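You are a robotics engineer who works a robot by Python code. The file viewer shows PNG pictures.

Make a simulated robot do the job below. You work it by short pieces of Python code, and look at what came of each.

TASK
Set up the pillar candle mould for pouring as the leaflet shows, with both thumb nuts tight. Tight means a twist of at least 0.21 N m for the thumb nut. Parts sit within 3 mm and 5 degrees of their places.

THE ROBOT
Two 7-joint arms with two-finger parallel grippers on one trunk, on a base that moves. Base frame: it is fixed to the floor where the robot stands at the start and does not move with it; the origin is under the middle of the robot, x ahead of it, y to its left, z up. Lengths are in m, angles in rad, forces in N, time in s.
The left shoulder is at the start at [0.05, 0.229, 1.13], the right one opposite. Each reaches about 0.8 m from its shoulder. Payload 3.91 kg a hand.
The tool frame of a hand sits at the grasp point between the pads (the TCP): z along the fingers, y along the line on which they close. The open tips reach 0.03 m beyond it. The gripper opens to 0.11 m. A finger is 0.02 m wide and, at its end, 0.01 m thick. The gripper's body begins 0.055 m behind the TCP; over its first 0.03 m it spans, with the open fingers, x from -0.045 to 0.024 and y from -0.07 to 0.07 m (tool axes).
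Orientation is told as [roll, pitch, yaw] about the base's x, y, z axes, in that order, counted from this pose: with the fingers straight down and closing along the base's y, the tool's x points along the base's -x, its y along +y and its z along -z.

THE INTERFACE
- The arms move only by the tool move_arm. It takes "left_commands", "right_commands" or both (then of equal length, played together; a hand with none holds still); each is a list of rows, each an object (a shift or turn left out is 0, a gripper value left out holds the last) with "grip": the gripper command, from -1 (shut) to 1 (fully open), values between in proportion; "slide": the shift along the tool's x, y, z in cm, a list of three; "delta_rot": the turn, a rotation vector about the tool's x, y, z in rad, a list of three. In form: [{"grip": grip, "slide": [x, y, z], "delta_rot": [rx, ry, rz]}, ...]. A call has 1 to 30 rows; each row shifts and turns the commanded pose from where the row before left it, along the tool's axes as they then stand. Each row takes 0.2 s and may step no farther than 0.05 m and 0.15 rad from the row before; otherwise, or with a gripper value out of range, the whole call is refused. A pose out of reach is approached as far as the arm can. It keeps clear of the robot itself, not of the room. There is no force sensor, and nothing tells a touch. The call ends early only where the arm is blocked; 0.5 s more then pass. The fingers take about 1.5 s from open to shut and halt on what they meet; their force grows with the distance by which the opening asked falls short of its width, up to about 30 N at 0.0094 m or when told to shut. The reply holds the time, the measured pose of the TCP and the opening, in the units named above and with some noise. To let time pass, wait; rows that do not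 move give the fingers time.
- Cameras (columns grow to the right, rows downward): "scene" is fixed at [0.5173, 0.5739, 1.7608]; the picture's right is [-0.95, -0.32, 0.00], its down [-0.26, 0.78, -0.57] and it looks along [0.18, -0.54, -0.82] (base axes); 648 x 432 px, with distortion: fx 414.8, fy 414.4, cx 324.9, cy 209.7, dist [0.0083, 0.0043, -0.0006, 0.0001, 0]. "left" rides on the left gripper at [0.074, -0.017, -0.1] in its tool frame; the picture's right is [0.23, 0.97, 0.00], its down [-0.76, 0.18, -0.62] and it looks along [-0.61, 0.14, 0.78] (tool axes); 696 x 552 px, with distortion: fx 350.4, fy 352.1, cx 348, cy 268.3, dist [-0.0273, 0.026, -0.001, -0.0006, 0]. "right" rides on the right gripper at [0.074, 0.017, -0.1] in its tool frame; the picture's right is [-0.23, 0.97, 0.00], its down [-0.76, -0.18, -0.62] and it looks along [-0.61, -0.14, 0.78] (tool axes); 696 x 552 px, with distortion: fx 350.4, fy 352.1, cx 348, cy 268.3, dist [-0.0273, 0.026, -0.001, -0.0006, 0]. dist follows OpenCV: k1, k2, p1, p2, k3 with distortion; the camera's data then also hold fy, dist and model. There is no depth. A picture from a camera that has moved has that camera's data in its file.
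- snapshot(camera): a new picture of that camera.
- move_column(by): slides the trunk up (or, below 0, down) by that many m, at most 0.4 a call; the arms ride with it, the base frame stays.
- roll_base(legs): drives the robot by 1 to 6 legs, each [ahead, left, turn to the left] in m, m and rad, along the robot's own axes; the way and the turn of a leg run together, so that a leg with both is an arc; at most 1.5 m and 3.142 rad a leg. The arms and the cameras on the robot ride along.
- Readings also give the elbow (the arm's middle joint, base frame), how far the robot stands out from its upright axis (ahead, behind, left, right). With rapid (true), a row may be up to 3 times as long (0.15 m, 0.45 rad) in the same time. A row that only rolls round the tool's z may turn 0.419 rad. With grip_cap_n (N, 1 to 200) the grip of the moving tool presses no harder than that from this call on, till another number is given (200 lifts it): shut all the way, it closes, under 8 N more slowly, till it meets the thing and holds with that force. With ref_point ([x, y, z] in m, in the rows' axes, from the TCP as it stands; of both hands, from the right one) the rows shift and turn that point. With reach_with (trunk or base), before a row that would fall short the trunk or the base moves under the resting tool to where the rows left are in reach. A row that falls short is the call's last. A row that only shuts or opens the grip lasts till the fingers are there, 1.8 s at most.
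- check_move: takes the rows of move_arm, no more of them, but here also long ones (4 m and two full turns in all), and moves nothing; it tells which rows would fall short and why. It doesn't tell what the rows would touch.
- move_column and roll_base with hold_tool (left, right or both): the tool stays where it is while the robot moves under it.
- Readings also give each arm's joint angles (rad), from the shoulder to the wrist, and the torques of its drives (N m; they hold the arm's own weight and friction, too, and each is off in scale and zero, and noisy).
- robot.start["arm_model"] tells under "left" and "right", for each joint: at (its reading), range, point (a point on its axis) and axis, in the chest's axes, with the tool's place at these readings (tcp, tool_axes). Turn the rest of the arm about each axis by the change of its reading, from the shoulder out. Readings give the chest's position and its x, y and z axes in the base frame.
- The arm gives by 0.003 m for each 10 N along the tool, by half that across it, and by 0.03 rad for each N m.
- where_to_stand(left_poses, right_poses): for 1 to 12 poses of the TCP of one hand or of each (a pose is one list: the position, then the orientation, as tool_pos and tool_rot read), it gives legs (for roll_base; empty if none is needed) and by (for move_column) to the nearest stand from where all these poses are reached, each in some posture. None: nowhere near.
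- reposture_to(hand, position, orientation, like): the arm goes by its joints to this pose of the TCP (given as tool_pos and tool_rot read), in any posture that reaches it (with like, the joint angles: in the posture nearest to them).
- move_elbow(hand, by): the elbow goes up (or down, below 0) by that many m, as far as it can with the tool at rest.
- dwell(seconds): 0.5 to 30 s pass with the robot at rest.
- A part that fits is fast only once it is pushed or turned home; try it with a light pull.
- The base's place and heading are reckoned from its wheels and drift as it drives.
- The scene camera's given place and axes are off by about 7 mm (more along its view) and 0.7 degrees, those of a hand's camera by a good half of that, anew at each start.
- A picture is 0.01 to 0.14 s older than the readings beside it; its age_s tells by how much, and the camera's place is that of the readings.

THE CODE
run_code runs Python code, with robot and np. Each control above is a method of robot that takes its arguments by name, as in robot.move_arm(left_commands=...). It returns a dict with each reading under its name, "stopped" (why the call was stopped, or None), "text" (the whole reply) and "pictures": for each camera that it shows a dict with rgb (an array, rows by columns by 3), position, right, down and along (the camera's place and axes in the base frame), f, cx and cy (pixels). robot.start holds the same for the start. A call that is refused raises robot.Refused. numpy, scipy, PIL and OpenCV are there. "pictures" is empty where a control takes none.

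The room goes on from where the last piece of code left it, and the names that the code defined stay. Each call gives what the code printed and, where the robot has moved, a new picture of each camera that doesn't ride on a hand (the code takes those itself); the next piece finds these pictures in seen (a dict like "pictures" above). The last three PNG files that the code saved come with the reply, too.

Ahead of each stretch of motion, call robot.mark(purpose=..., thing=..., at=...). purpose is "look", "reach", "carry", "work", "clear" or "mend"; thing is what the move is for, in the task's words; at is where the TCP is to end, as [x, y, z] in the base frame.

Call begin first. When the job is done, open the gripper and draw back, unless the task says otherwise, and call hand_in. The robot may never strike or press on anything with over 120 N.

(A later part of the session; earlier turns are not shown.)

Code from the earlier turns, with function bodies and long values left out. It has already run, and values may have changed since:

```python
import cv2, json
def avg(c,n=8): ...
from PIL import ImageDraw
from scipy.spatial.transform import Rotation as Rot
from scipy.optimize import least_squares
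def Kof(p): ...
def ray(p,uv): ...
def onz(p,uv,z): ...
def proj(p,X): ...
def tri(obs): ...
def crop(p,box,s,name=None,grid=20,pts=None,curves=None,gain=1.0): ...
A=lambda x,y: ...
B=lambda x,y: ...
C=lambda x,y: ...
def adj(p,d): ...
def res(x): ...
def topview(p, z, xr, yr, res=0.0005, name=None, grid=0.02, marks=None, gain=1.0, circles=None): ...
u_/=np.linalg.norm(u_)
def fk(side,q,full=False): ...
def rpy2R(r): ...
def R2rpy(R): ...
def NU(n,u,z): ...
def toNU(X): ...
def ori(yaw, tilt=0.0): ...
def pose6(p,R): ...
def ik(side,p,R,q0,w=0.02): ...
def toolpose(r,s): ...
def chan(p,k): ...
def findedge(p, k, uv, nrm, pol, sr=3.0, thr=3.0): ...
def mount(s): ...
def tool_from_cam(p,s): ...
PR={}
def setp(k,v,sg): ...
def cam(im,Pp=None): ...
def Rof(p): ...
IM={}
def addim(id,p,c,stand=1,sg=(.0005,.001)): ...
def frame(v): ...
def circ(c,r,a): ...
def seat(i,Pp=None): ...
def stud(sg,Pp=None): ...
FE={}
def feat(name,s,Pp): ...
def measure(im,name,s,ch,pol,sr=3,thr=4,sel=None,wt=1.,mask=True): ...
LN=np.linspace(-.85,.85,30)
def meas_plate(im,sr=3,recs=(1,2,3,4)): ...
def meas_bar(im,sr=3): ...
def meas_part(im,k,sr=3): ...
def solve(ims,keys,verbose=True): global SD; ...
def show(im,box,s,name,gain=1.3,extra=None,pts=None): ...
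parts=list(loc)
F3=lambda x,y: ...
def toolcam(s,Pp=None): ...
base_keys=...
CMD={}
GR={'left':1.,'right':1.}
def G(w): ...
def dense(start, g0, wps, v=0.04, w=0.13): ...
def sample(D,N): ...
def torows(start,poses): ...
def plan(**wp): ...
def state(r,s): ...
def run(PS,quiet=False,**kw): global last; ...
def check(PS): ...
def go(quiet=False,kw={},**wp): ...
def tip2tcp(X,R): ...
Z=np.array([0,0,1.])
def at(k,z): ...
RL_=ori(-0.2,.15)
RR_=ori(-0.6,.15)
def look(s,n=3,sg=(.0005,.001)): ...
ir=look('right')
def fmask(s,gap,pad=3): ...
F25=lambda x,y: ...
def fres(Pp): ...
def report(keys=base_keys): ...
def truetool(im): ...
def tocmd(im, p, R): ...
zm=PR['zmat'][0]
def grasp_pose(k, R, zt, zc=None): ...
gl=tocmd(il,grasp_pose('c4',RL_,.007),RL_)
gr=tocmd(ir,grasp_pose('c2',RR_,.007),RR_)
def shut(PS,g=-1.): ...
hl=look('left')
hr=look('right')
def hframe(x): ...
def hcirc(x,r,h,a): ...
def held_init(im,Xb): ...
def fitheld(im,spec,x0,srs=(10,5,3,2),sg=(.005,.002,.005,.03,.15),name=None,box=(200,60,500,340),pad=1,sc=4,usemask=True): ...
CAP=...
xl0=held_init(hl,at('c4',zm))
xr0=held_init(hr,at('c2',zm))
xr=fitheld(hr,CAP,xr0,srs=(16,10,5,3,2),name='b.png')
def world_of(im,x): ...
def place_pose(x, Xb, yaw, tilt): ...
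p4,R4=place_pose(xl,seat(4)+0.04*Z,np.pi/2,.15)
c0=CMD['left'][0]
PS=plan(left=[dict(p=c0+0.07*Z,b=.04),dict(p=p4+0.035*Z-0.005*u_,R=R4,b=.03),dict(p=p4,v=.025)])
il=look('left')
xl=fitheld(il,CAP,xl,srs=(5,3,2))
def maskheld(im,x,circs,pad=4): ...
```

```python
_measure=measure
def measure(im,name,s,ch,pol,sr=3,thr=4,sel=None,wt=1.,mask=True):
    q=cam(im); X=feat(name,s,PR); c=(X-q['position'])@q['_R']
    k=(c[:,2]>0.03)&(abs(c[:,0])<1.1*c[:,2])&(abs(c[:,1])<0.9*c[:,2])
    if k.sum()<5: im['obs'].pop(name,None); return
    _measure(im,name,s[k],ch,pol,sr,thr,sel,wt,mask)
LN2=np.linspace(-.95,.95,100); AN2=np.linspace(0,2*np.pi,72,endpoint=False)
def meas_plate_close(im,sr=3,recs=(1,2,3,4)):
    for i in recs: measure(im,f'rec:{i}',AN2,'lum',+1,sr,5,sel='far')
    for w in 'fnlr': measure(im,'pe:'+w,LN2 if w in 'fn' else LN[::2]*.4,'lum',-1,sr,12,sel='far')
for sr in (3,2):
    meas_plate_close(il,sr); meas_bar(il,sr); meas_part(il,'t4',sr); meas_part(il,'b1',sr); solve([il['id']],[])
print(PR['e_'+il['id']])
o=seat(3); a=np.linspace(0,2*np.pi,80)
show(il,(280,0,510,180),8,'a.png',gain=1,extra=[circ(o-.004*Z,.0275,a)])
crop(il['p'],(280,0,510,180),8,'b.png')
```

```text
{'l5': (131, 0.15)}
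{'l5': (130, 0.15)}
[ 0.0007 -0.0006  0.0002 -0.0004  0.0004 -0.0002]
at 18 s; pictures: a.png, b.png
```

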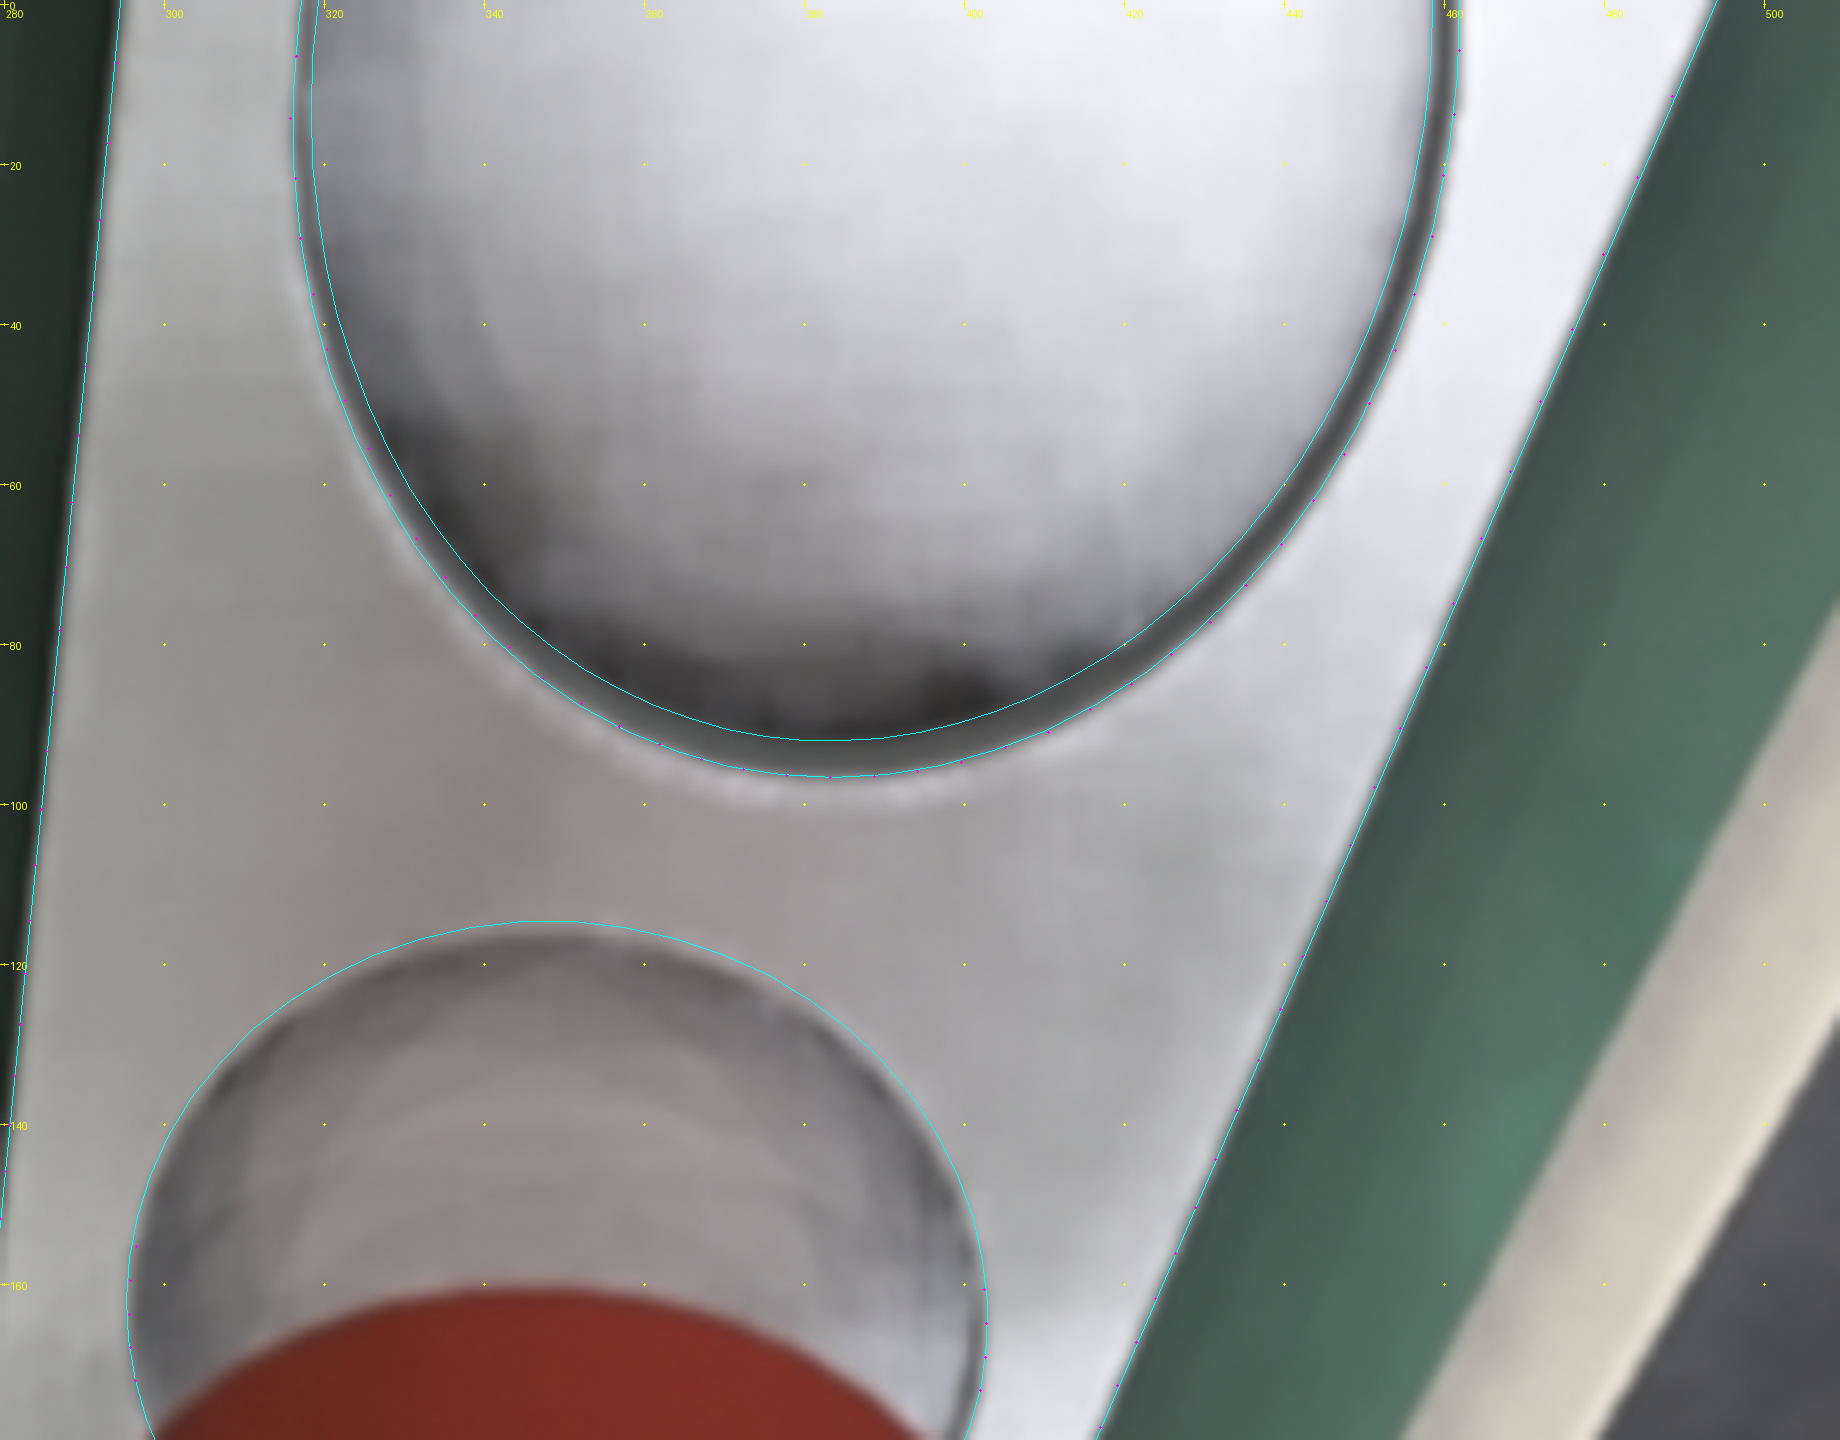

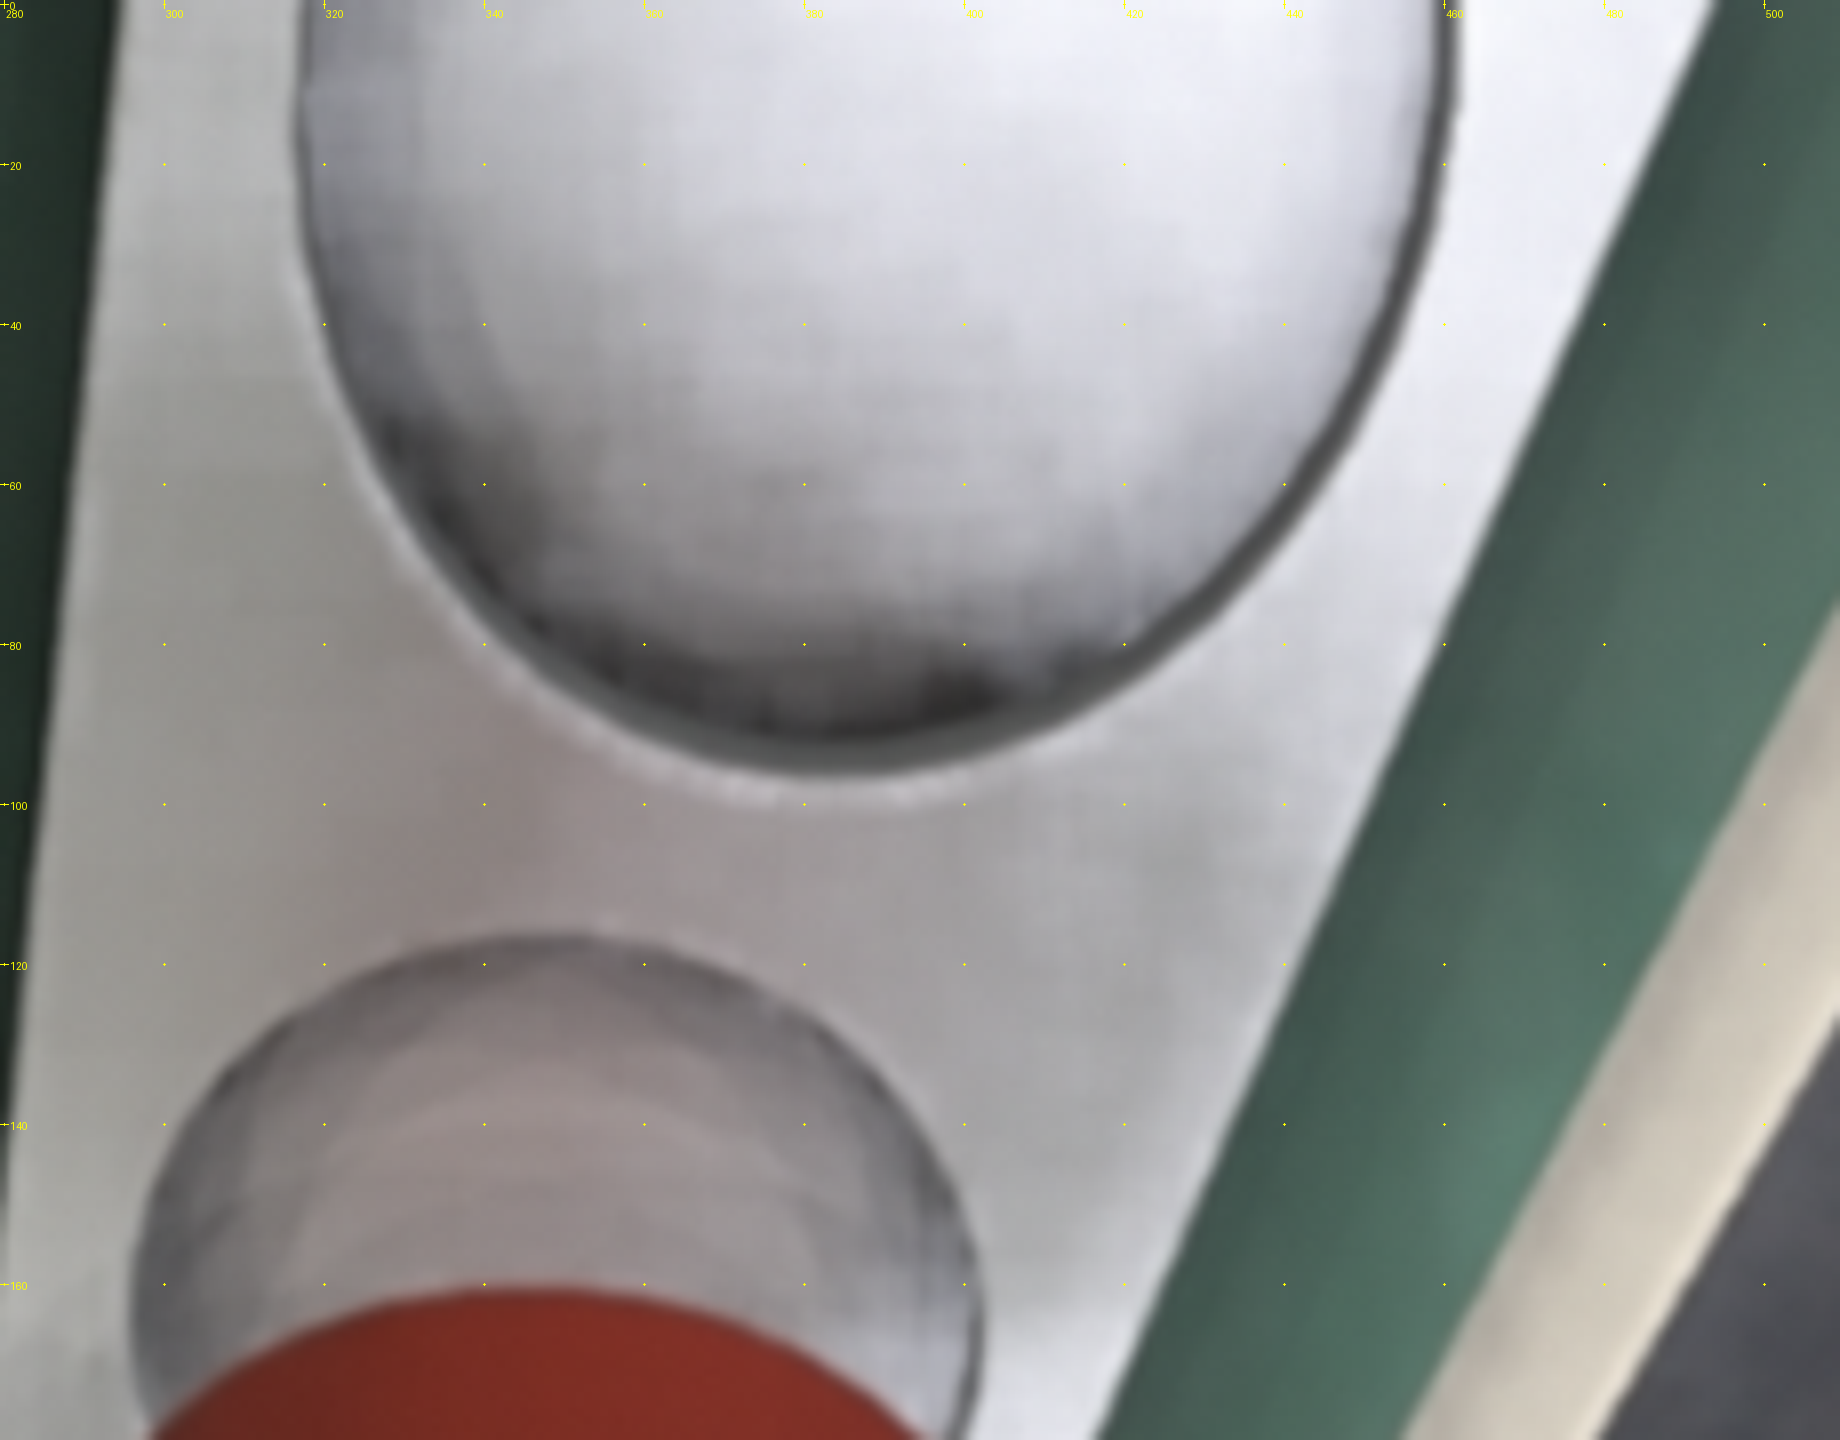

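```python
setp('rdz',0.001,.001)
for i in range(1,5): FE[f'rec:{i}']=(lambda s,Pp,i=i: circ(seat(i,Pp)-Pp['rdz'][0]*Z,Pp['pdim'][1],s))
def meas_plate_close(im,sr=3,recs=(1,2,3,4)):
    for i in recs: measure(im,f'rec:{i}',AN2,'lum',+1,sr,5)
    for w in 'fnlr': measure(im,'pe:'+w,LN2 if w in 'fn' else LN[::2]*.4,'lum',-1,sr,12,sel='far')
meas_plate_close(il,3)
for i in ['L0','R0','La','Ra']:
    for n_k in list(IM[i]['obs']):
        v=IM[i]['obs'][n_k]; IM[i]['obs'][n_k]=v[:3]+(v[3]*0.5,)
for n_k in list(IM['S0']['obs']):
    v=IM['S0']['obs'][n_k]; IM['S0']['obs'][n_k]=v[:3]+(v[3]*0.5,)
base_keys.append('rdz')
GL=['S0','L0','R0','La','Ra','l1','r2','l5']
solve(GL,base_keys+parts); report(); print(PR['e_l5'])
xl=fitheld(il,CAP,xl,srs=(3,2))
o=seat(3); show(il,(280,0,510,180),7,'a.png',gain=1,extra=[circ(o-.005*Z,PR['pdim'][1],a)])
o,up=world_of(il,xl); print(toNU(o-seat(4)),toNU(up))
```

```text
{'S0': (898, 0.05), 'L0': (609, 0.06), 'R0': (411, 0.04), 'La': (802, 0.05), 'Ra': (646, 0.05), 'l1': (122, 0.05), 'r2': (46, 0.07), 'l5': (161, 0.19)}
he_left [-0.0003 -0.001   0.0004  0.0039  0.0027 -0.0074] [0.0003 0.0008 0.0009 0.0014 0.0013 0.0011]
he_right [ 0.0012 -0.0003  0.0071 -0.0022 -0.0005  0.0046] [0.0003 0.0008 0.0009 0.0016 0.0014 0.0012]
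he_scene [-0.0051  0.0001 -0.0041 -0.0008  0.0001 -0.0026] [0.0025 0.0026 0.002  0.0024 0.0023 0.0015]
st0 [-0.0018 -0.0024 -0.0005] [0.0007 0.0009 0.0013]
fing [0.0559 0.0297 0.0096 0.    ] [0.0003 0.0009 0.0001 0.0004]
plate [ 0.4889  0.0215  0.8807 -0.327 ] [0.0004 0.0004 0.0013 0.0013]
pdim [0.0661 0.0278 0.0362 0.1684 0.1485 0.121  0.004 ] [0.0001 0.0001 0.0002 0.0004 0.003  0.003  0.003 ]
zmat [0.8634] [0.0013]
bar [ 0.6289 -0.0263  0.8819 -0.3271] [0.0029 0.001  0.0014 0.0031]
bdim [0.0175 0.0272 0.1676 0.0045 0.01  ] [0.003  0.003  0.0005 0.003  0.003 ]
cap [0.027 0.016] [0.0001 0.0004]
blue [0.0226 0.0144] [0.0002 0.0006]
nut [0.0149 0.0128] [0.0004 0.0012]
pin [0.0182 0.0001 0.144 ] [0.0001 0.0005 0.003 ]
tube [0.022  0.0973] [0.0001 0.0006]
rdz [-0.0002] [0.0004]
[ 0.0001 -0.     -0.      0.0001 -0.     -0.0001]
held l5 mm [-2.3   0.16 37.27] rot [-0.004  0.141] sd [0.1 0.1 0.2 4.4 3.4] n 115 med 0.12
[-0.0007 -0.0003  0.0395] [ 0.0036 -0.0048  1.    ]
at 18 s; pictures: a.png
```

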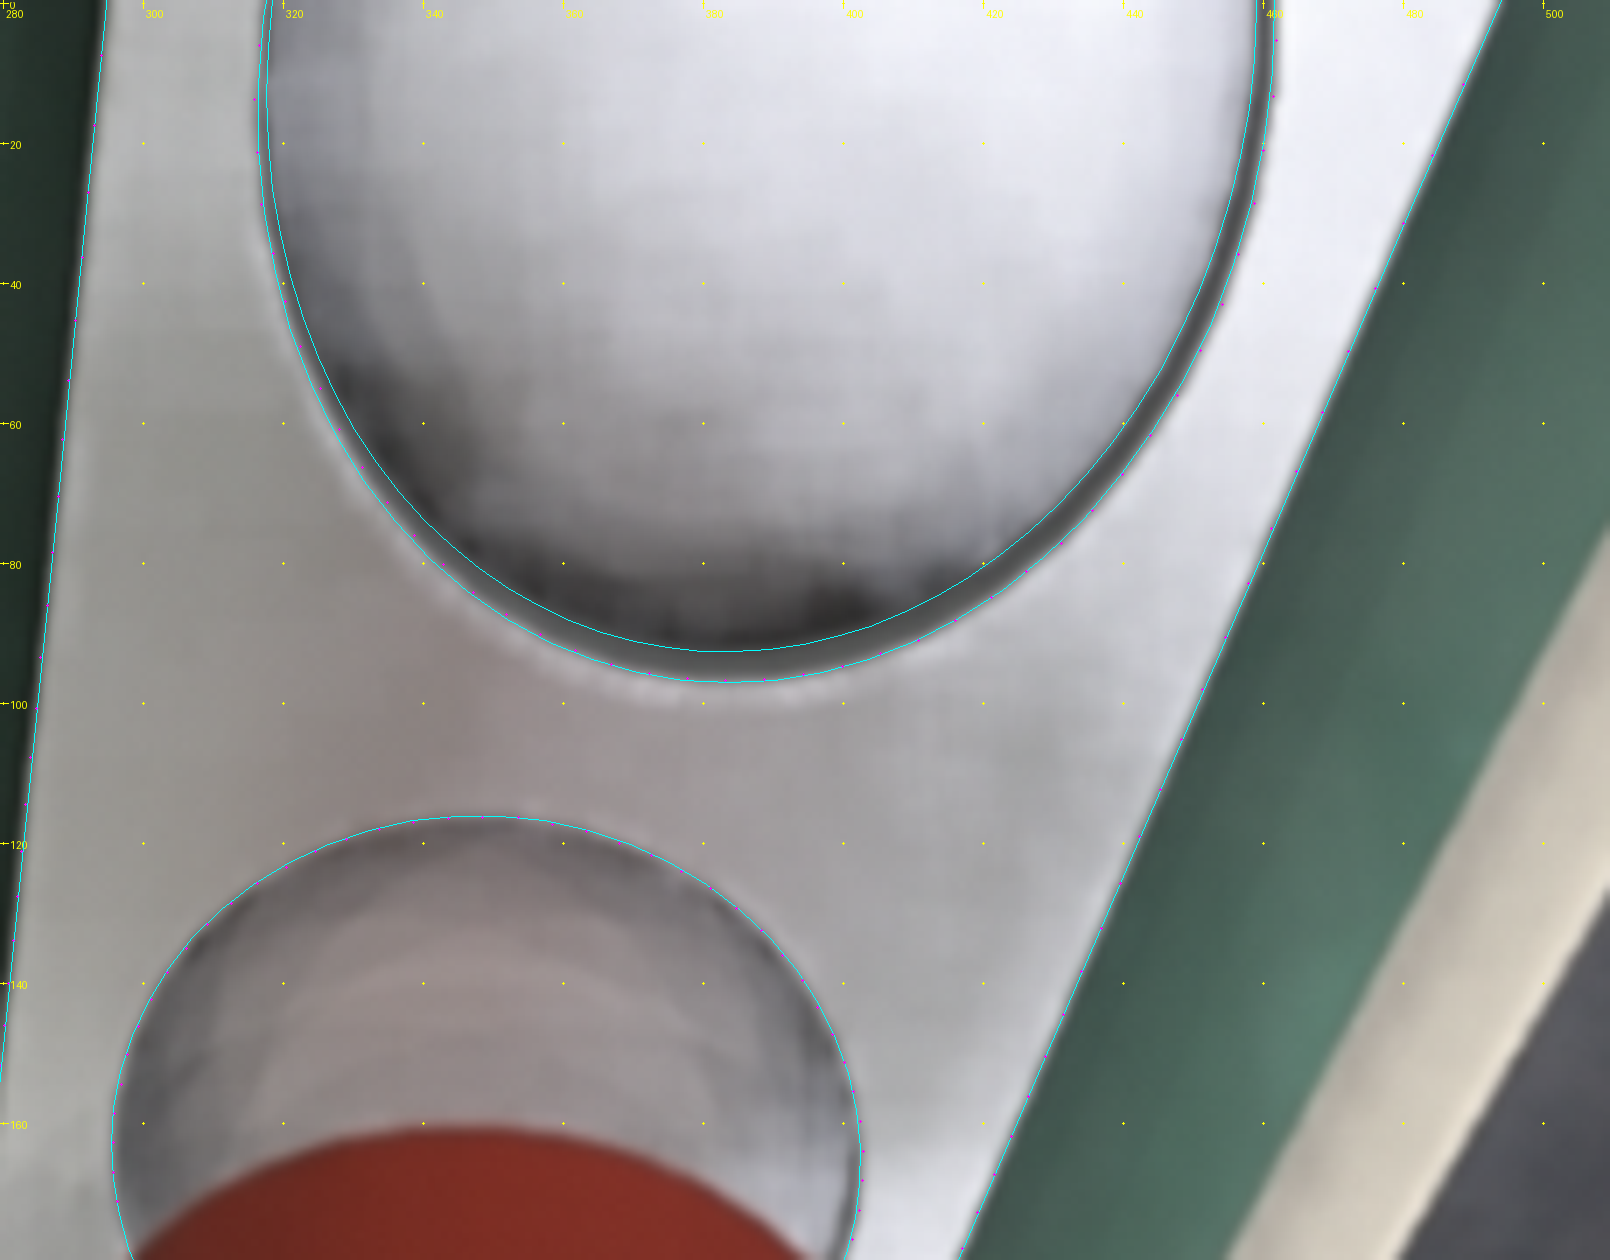

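```python
def lower(im,x,Xb,yaw,tilt,above=0.015,v=.012,v2=.005):
    p,R=place_pose(x,Xb,yaw,tilt); p,R=tocmd(im,p,R)
    return [dict(p=p+above*Z,R=R,v=v,b=.004),dict(p=p,v=v2)]
w=lower(il,xl,seat(4)-.0045*Z,np.pi/2,.15)
robot.mark(purpose='carry',thing='red cap',at=[float(x) for x in w[-1]['p']])
go(left=w)
i2=look('left'); x2=fitheld(i2,CAP[1:],xl,srs=(4,2)); maskheld(i2,x2,[(.027,0),(.027,.016)])
for sr in (5,2): meas_plate_close(i2,sr,recs=(3,)); meas_bar(i2,sr); solve([i2['id']],[])
o,up=world_of(i2,x2); print(toNU(o-seat(4)),toNU(up))
show(i2,(150,0,550,340),4,'a.png')
```

```text
t 19.3 rows 8 chest [0.1617, 0.0996, 1.199]
left NUz [0.4566 0.2702 0.9134] err mm [-0.5  0.4  1. ] rot mrad [ 1. -3.  3.] gap 0.0522 q [ 1.62  0.51 -1.96  2.1  -1.73  1.38 -0.  ] tq [10.5  -0.18  4.6   1.01 -0.01 -0.12  0.04] elb [0.43 0.53 1.2 ]
l6 cam-tool err mm [-1.1  1.   1.9] mrad [ 1.9 -2.5  3.9]
held l6 mm [-2.23  0.07 37.35] rot [-0.001  0.144] sd [0.4 0.1 0.5 4.3 6.5] n 92 med 0.12
{'l6': (113, 0.21)}
{'l6': (116, 0.22)}
[ 0.0005  0.0006 -0.0039] [-0.0038  0.0036  1.    ]
at 19 s; pictures: scene, a.png
```

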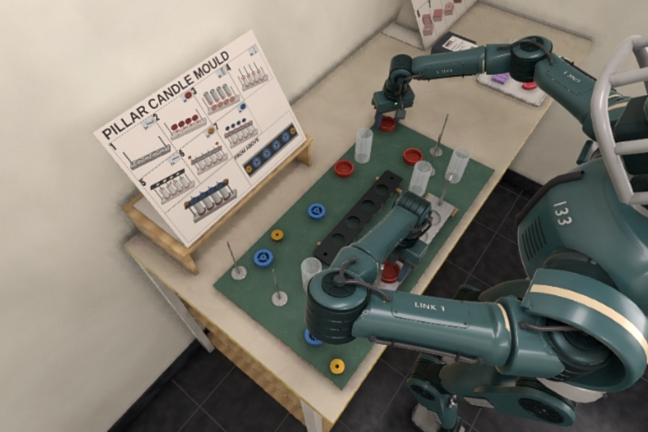

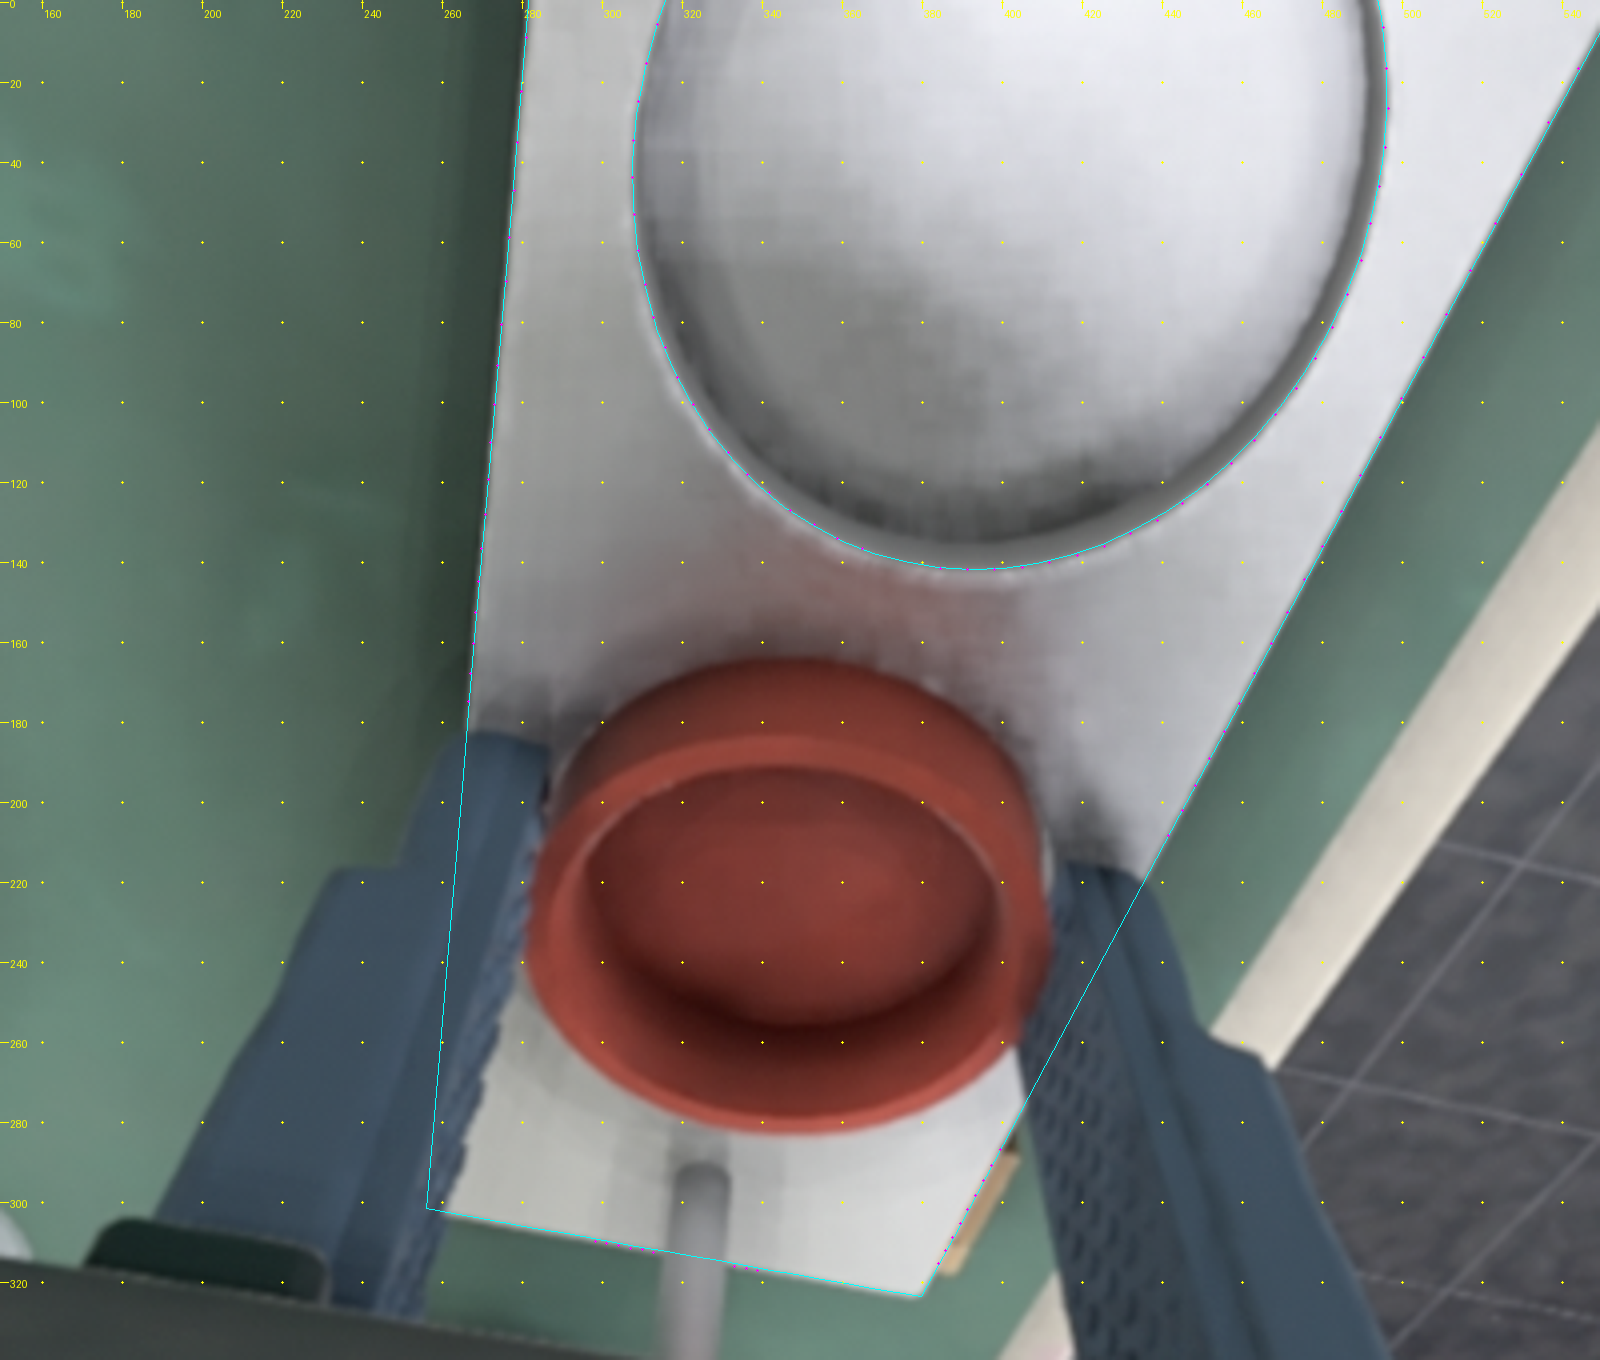

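```python
def plan1(s,w):
    d=dense(CMD[s],GR[s],w); T=d[1][-1]; return sample(d,max(1,int(np.ceil(T+min(2,T)))))
def hold(s): return (CMD[s][0],CMD[s][1],GR[s])
def merge(delay={},**L):
    L={s:[hold(s)]*delay.get(s,0)+p for s,p in L.items()}; N=max(len(p) for p in L.values())
    return {s:p+[p[-1]]*(N-len(p)) for s,p in L.items()}
def release(s,w):
    return run({s:[(CMD[s][0],CMD[s][1],G(w))]},quiet=True)
def gapcheck(PS):
    # least distance between the two hands' rough hulls
    def pts(s,p,R):
        sg=1 if s=='left' else -1
        L=[[x,y,z] for x in(-.045,-.01,.024) for y in(-.07,-.035,0,.035,.07) for z in(-.055,-.1)]+[[0,y,z] for y in(-.05,0,.05) for z in(.03,-.01)]+[[.09,-.017*sg+d,-.105] for d in(-.015,.015)]+[[x,y,z] for x in(-.04,.04) for y in(-.04,.04) for z in(-.15,-.2,-.23)]
        return p+np.array(L)@R.T
    N=len(next(iter(PS.values()))); m=[]
    for i in range(N):
        a,b=[pts(s,*(PS[s][i][:2] if s in PS else CMD[s])) for s in('left','right')]
        m.append(np.linalg.norm(a[:,None]-b[None],axis=2).min())
    print('hand gap min',round(min(m),3),'at',int(np.argmin(m)),'of',N)
robot.mark(purpose='clear',thing='red cap',at=[float(x) for x in CMD['left'][0]+0.1*Z])
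release('left',.066)
zm=PR['zmat'][0]; RT=ori(np.pi/2,0)
pt4=tip2tcp(at('t4',zm+.097+.025),RT)
xr=fitheld(hr,CAP,xr,srs=(3,2))
p2,R2=place_pose(xr,seat(2)+0.035*Z,-np.pi/2,.15)
cl,cr=CMD['left'][0],CMD['right'][0]
PS=merge(left=plan1('left',[dict(p=cl+0.15*Z,b=.06),dict(p=pt4+.02*Z,R=RT,g=G(.064),b=.02),dict(p=pt4)]),
         right=plan1('right',[dict(p=cr+0.185*Z,b=.07),dict(p=np.r_[p2[:2],1.085],R=R2,b=.06),dict(p=p2,v=.03)]))
gapcheck(PS); t=check(PS)
print([toNU(x[0]).round(3) for x in PS['right']]); print([toNU(x[0]).round(3) for x in PS['left']][:12])
```

```text
held r4 mm [ 2.18 -0.1  36.59] rot [-0.001  0.141] sd [0.1 0.1 0.2 3.9 2.7] n 126 med 0.09
hand gap min 0.116 at 15 of 20
20 rows: every row is in reach
[array([ 0.732, -0.151,  0.91 ]), array([ 0.732, -0.151,  0.94 ]), array([ 0.732, -0.151,  0.979]), array([ 0.731, -0.151,  1.019]), array([ 0.725, -0.144,  1.057]), array([ 0.705, -0.122,  1.081]), array([ 0.679, -0.094,  1.085]), array([ 0.652, -0.065,  1.085]), array([ 0.625, -0.036,  1.085]), array([ 0.598, -0.007,  1.085]), array([0.572, 0.022, 1.085]), array([0.545, 0.051, 1.085]), array([0.518, 0.08 , 1.085]), array([0.491, 0.109, 1.085]), array([0.467, 0.135, 1.072]), array([0.457, 0.147, 1.041]), array([0.456, 0.148, 1.011]), array([0.456, 0.148, 0.982]), array([0.456, 0.148, 0.96 ]), array([0.456, 0.148, 0.952])]
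[array([0.457, 0.27 , 0.921]), array([0.457, 0.27 , 0.949]), array([0.457, 0.27 , 0.985]), array([0.458, 0.271, 1.021]), array([0.472, 0.285, 1.05 ]), array([0.496, 0.311, 1.054]), array([0.52 , 0.337, 1.049]), array([0.545, 0.363, 1.044]), array([0.569, 0.39 , 1.038]), array([0.583, 0.404, 1.024]), array([0.583, 0.404, 1.015]), array([0.583, 0.404, 1.015])]
at 20 s; pictures: scene
```

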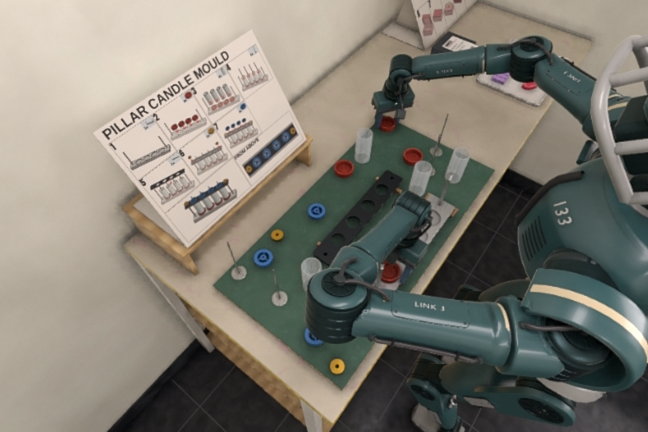

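```python
robot.mark(purpose='carry',thing='red cap',at=[float(x) for x in p2])
run(PS)
FREE={1,2,3}
def locate(im,srs=(7,3,2),others=(),name=None,box=(0,0,696,400),sc=2.5):
    for sr in srs:
        meas_plate_close(im,sr,recs=sorted(FREE))
        if BAR_DOWN: meas_bar(im,sr)
        for k in others: meas_part(im,k,sr)
        solve([im['id']],[],verbose=sr==srs[-1])
    print('e',(PR['e_'+im['id']]*1e3).round(1))
    if name: show(im,box,sc,name)
BAR_DOWN=True
ir=look('right'); xr=fitheld(ir,CAP,xr,srs=(5,3,2)); maskheld(ir,xr,[(.027,0),(.027,.016)])
locate(ir,name='a.png')
GL.append(ir['id']); solve(GL,base_keys+parts); report(['he_left','he_right','plate','pdim','zmat']); xr=fitheld(ir,CAP,xr,srs=(3,2))
o,up=world_of(ir,xr); print(toNU(o-seat(2)),toNU(up))
il=look('left'); crop(il['p'],(0,0,696,400),2.5,'b.png',gain=1.2)
```

```text
t 24.4 rows 20 chest [0.1618, 0.0996, 1.1991]
left NUz [0.5808 0.4058 1.017 ] err mm [-1.9  1.4  1.6] rot mrad [-3. -2.  4.] gap 0.0642 q [ 1.74  0.87 -1.77  1.75 -1.48  1.48 -0.75] tq [12.66 -0.28  6.41  0.05  0.08 -0.2   0.01] elb [0.36 0.61 1.23]
right NUz [0.4557 0.1488 0.9515] err mm [-0.4  1.1 -0.8] rot mrad [ 1. -3.  6.] gap 0.0527 q [ 1.72  0.19 -1.9   1.93 -1.52  1.38  0.17] tq [10.18  0.6   6.78 -0.75 -0.13  0.05  0.02] elb [ 0.49 -0.11  1.24]
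r7 cam-tool err mm [-1.6  1.   0.4] mrad [-2.1 -1.8  2.2]
held r7 mm [ 2.19 -0.09 36.65] rot [0.001 0.14 ] sd [0.1 0.1 0.2 3.8 2.6] n 124 med 0.11
{'r7': (183, 0.16)}
e [ 1.1 -0.9 -0.3  1.  -0.1  2.1]
{'S0': (898, 0.05), 'L0': (609, 0.06), 'R0': (411, 0.04), 'La': (802, 0.06), 'Ra': (646, 0.05), 'l1': (122, 0.05), 'r2': (46, 0.08), 'l5': (161, 0.19), 'r7': (183, 0.13)}
he_left [-0.0003 -0.0009  0.0004  0.0042  0.0023 -0.0073] [0.0002 0.0008 0.0008 0.0014 0.0013 0.0011]
he_right [ 0.0013 -0.0002  0.0071 -0.0012 -0.0007  0.004 ] [0.0002 0.0007 0.0008 0.0012 0.0012 0.0011]
plate [ 0.4886  0.0218  0.881  -0.3282] [0.0003 0.0003 0.0012 0.0012]
pdim [0.0661 0.0278 0.0362 0.1685 0.1485 0.121  0.004 ] [0.0001 0.0001 0.0001 0.0004 0.003  0.003  0.003 ]
zmat [0.8634] [0.0012]
held r7 mm [ 2.21 -0.04 36.63] rot [0.001 0.141] sd [0.1 0.1 0.2 3.8 2.6] n 123 med 0.11
[0.     0.0004 0.0349] [0.0001 0.0009 1.    ]
l8 cam-tool err mm [ 0.1  0.9 -0. ] mrad [-4.2 -0.5  3.6]
at 24 s; pictures: scene, a.png, b.png
```

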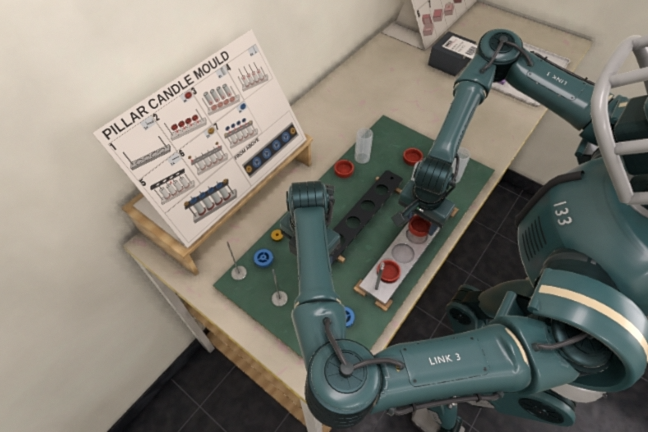

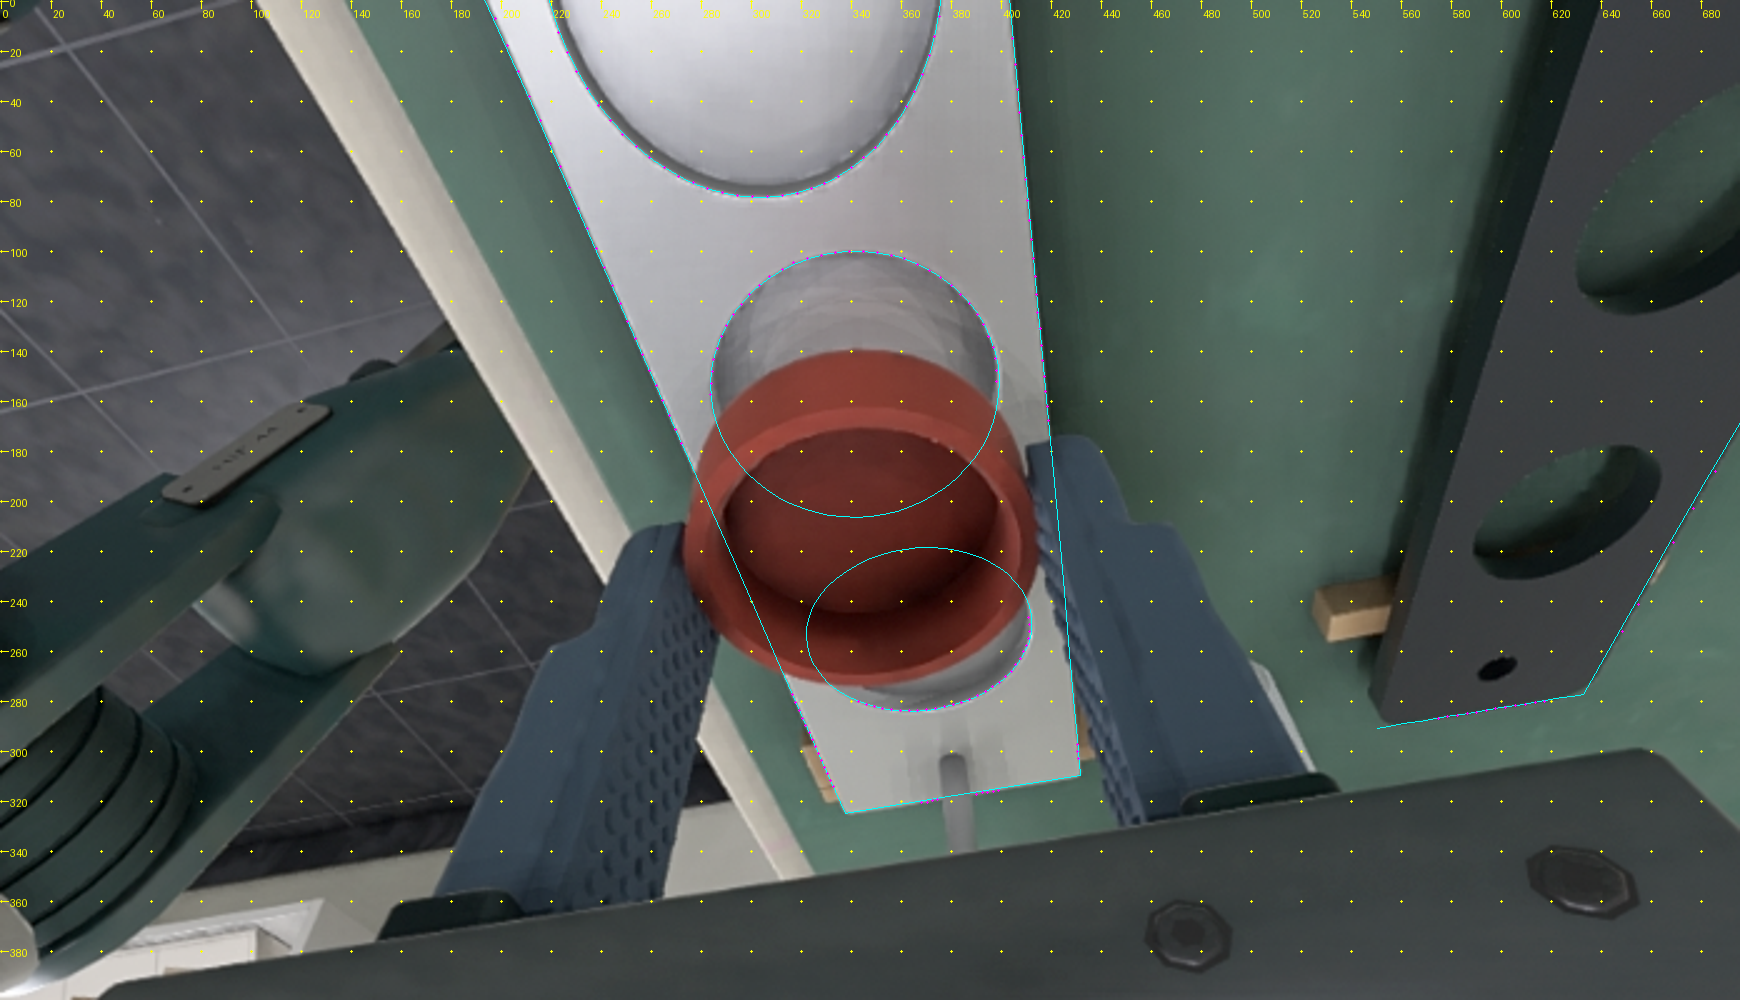

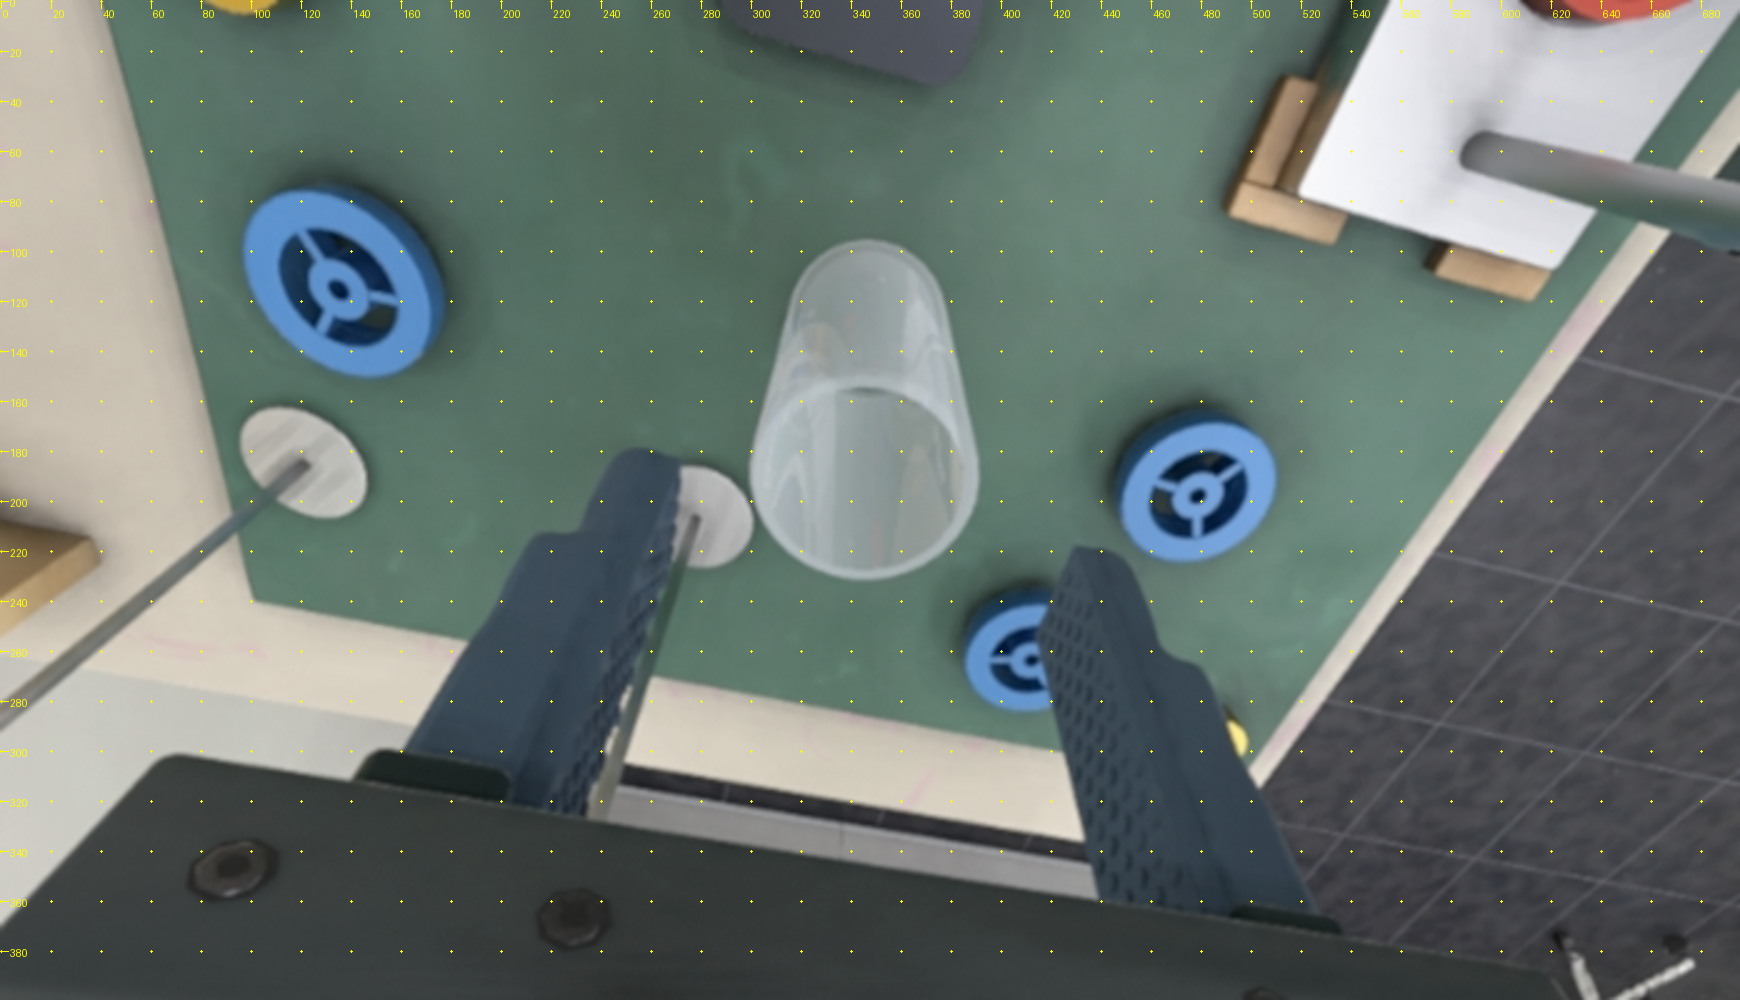

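```python
def setcap(s,im,x,i,yaw,tilt,dz=-.0043):
    w=lower(im,x,seat(i)+dz*Z,yaw,tilt)
    robot.mark(purpose='carry',thing='red cap',at=[float(v) for v in w[-1]['p']])
    go(**{s:w}); FREE.discard(i)
    i2=look(s); x2=fitheld(i2,CAP[1:],x,srs=(4,2)); maskheld(i2,x2,[(.027,0),(.027,.016)])
    locate(i2,srs=(5,2),name='a.png',box=(150,0,550,340),sc=3)
    o,up=world_of(i2,x2); d=toNU(o-seat(i)); print('cap vs seat',(d*1e3).round(1),toNU(up))
    return d[2]<-0.0025 and np.hypot(d[0],d[1])<0.0016 and up[2]>0.9992
ok=setcap('right',ir,xr,2,-np.pi/2,.15)
RC3=ori(-np.pi/2,.15); pc3=grasp_pose('c3',RC3,.007)+0.055*Z
cr=CMD['right'][0]
if ok:
    robot.mark(purpose='clear',thing='red cap',at=[float(x) for x in cr+0.06*Z])
    release('right',.068)
    PS=plan(right=[dict(p=cr+0.115*Z,b=.06),dict(p=pc3+.07*Z,R=RC3,g=G(.072),b=.05),dict(p=pc3,v=.03)])
    gapcheck(PS); t=check(PS)
    if 'every row' in t:
        robot.mark(purpose='reach',thing='red cap',at=[float(x) for x in pc3])
        run(PS); ir=look('right'); ir['mask']=fmask('right',ir['gap'])
        for sr in (6,3,2):
            for k in ['c3','t3']: meas_part(ir,k,sr)
            solve([ir['id']],[])
        print(PR['e_'+ir['id']]); show(ir,(0,0,696,400),2.5,'b.png')
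```

```text
t 26.0 rows 7 chest [0.1618, 0.0996, 1.1992]
right NUz [0.456  0.1483 0.9131] err mm [-0.   1.1 -0. ] rot mrad [-4. -2. -1.] gap 0.0527 q [ 1.64  0.17 -1.96  1.9  -1.6   1.33  0.19] tq [10.19 -0.33  6.72 -0.5   0.07  0.23 -0.03] elb [ 0.49 -0.1   1.22]
r9 cam-tool err mm [ 0.9 -0.5 -0.2] mrad [-4.7 -2.1 -1.4]
held r9 mm [ 2.41  0.02 36.4 ] rot [-0.     0.145] sd [0.3 0.1 0.4 3.7 5.4] n 95 med 0.09
{'r9': (139, 0.15)}
e [-0.6  1.7  0.8  0.6  0.6 -0.7]
cap vs seat [ 0.2  0.4 -3.7] [-0.0009 -0.0005  1.    ]
hand gap min 0.087 at 5 of 14
14 rows: every row is in reach
t 29.9 rows 14 chest [0.1611, 0.1007, 1.2009]
right NUz [0.7308 0.0783 0.9559] err mm [-1.3  0.6  0.8] rot mrad [ 2. -2.  2.] gap 0.0722 q [ 1.57  0.06 -1.85  0.73 -1.48  1.48 -0.87] tq [15.54  0.4   4.39 -1.47 -0.14  0.05  0.03] elb [ 0.49 -0.07  1.19]
r10 cam-tool err mm [0.4 0.8 0.1] mrad [ 2.5 -2.3  1.4]
{'r10': (68, 0.12)}
{'r10': (69, 0.1)}
{'r10': (68, 0.1)}
[-0.0005 -0.0002  0.0004 -0.0004  0.0004 -0.0005]
at 30 s; pictures: scene, a.png, b.png
```

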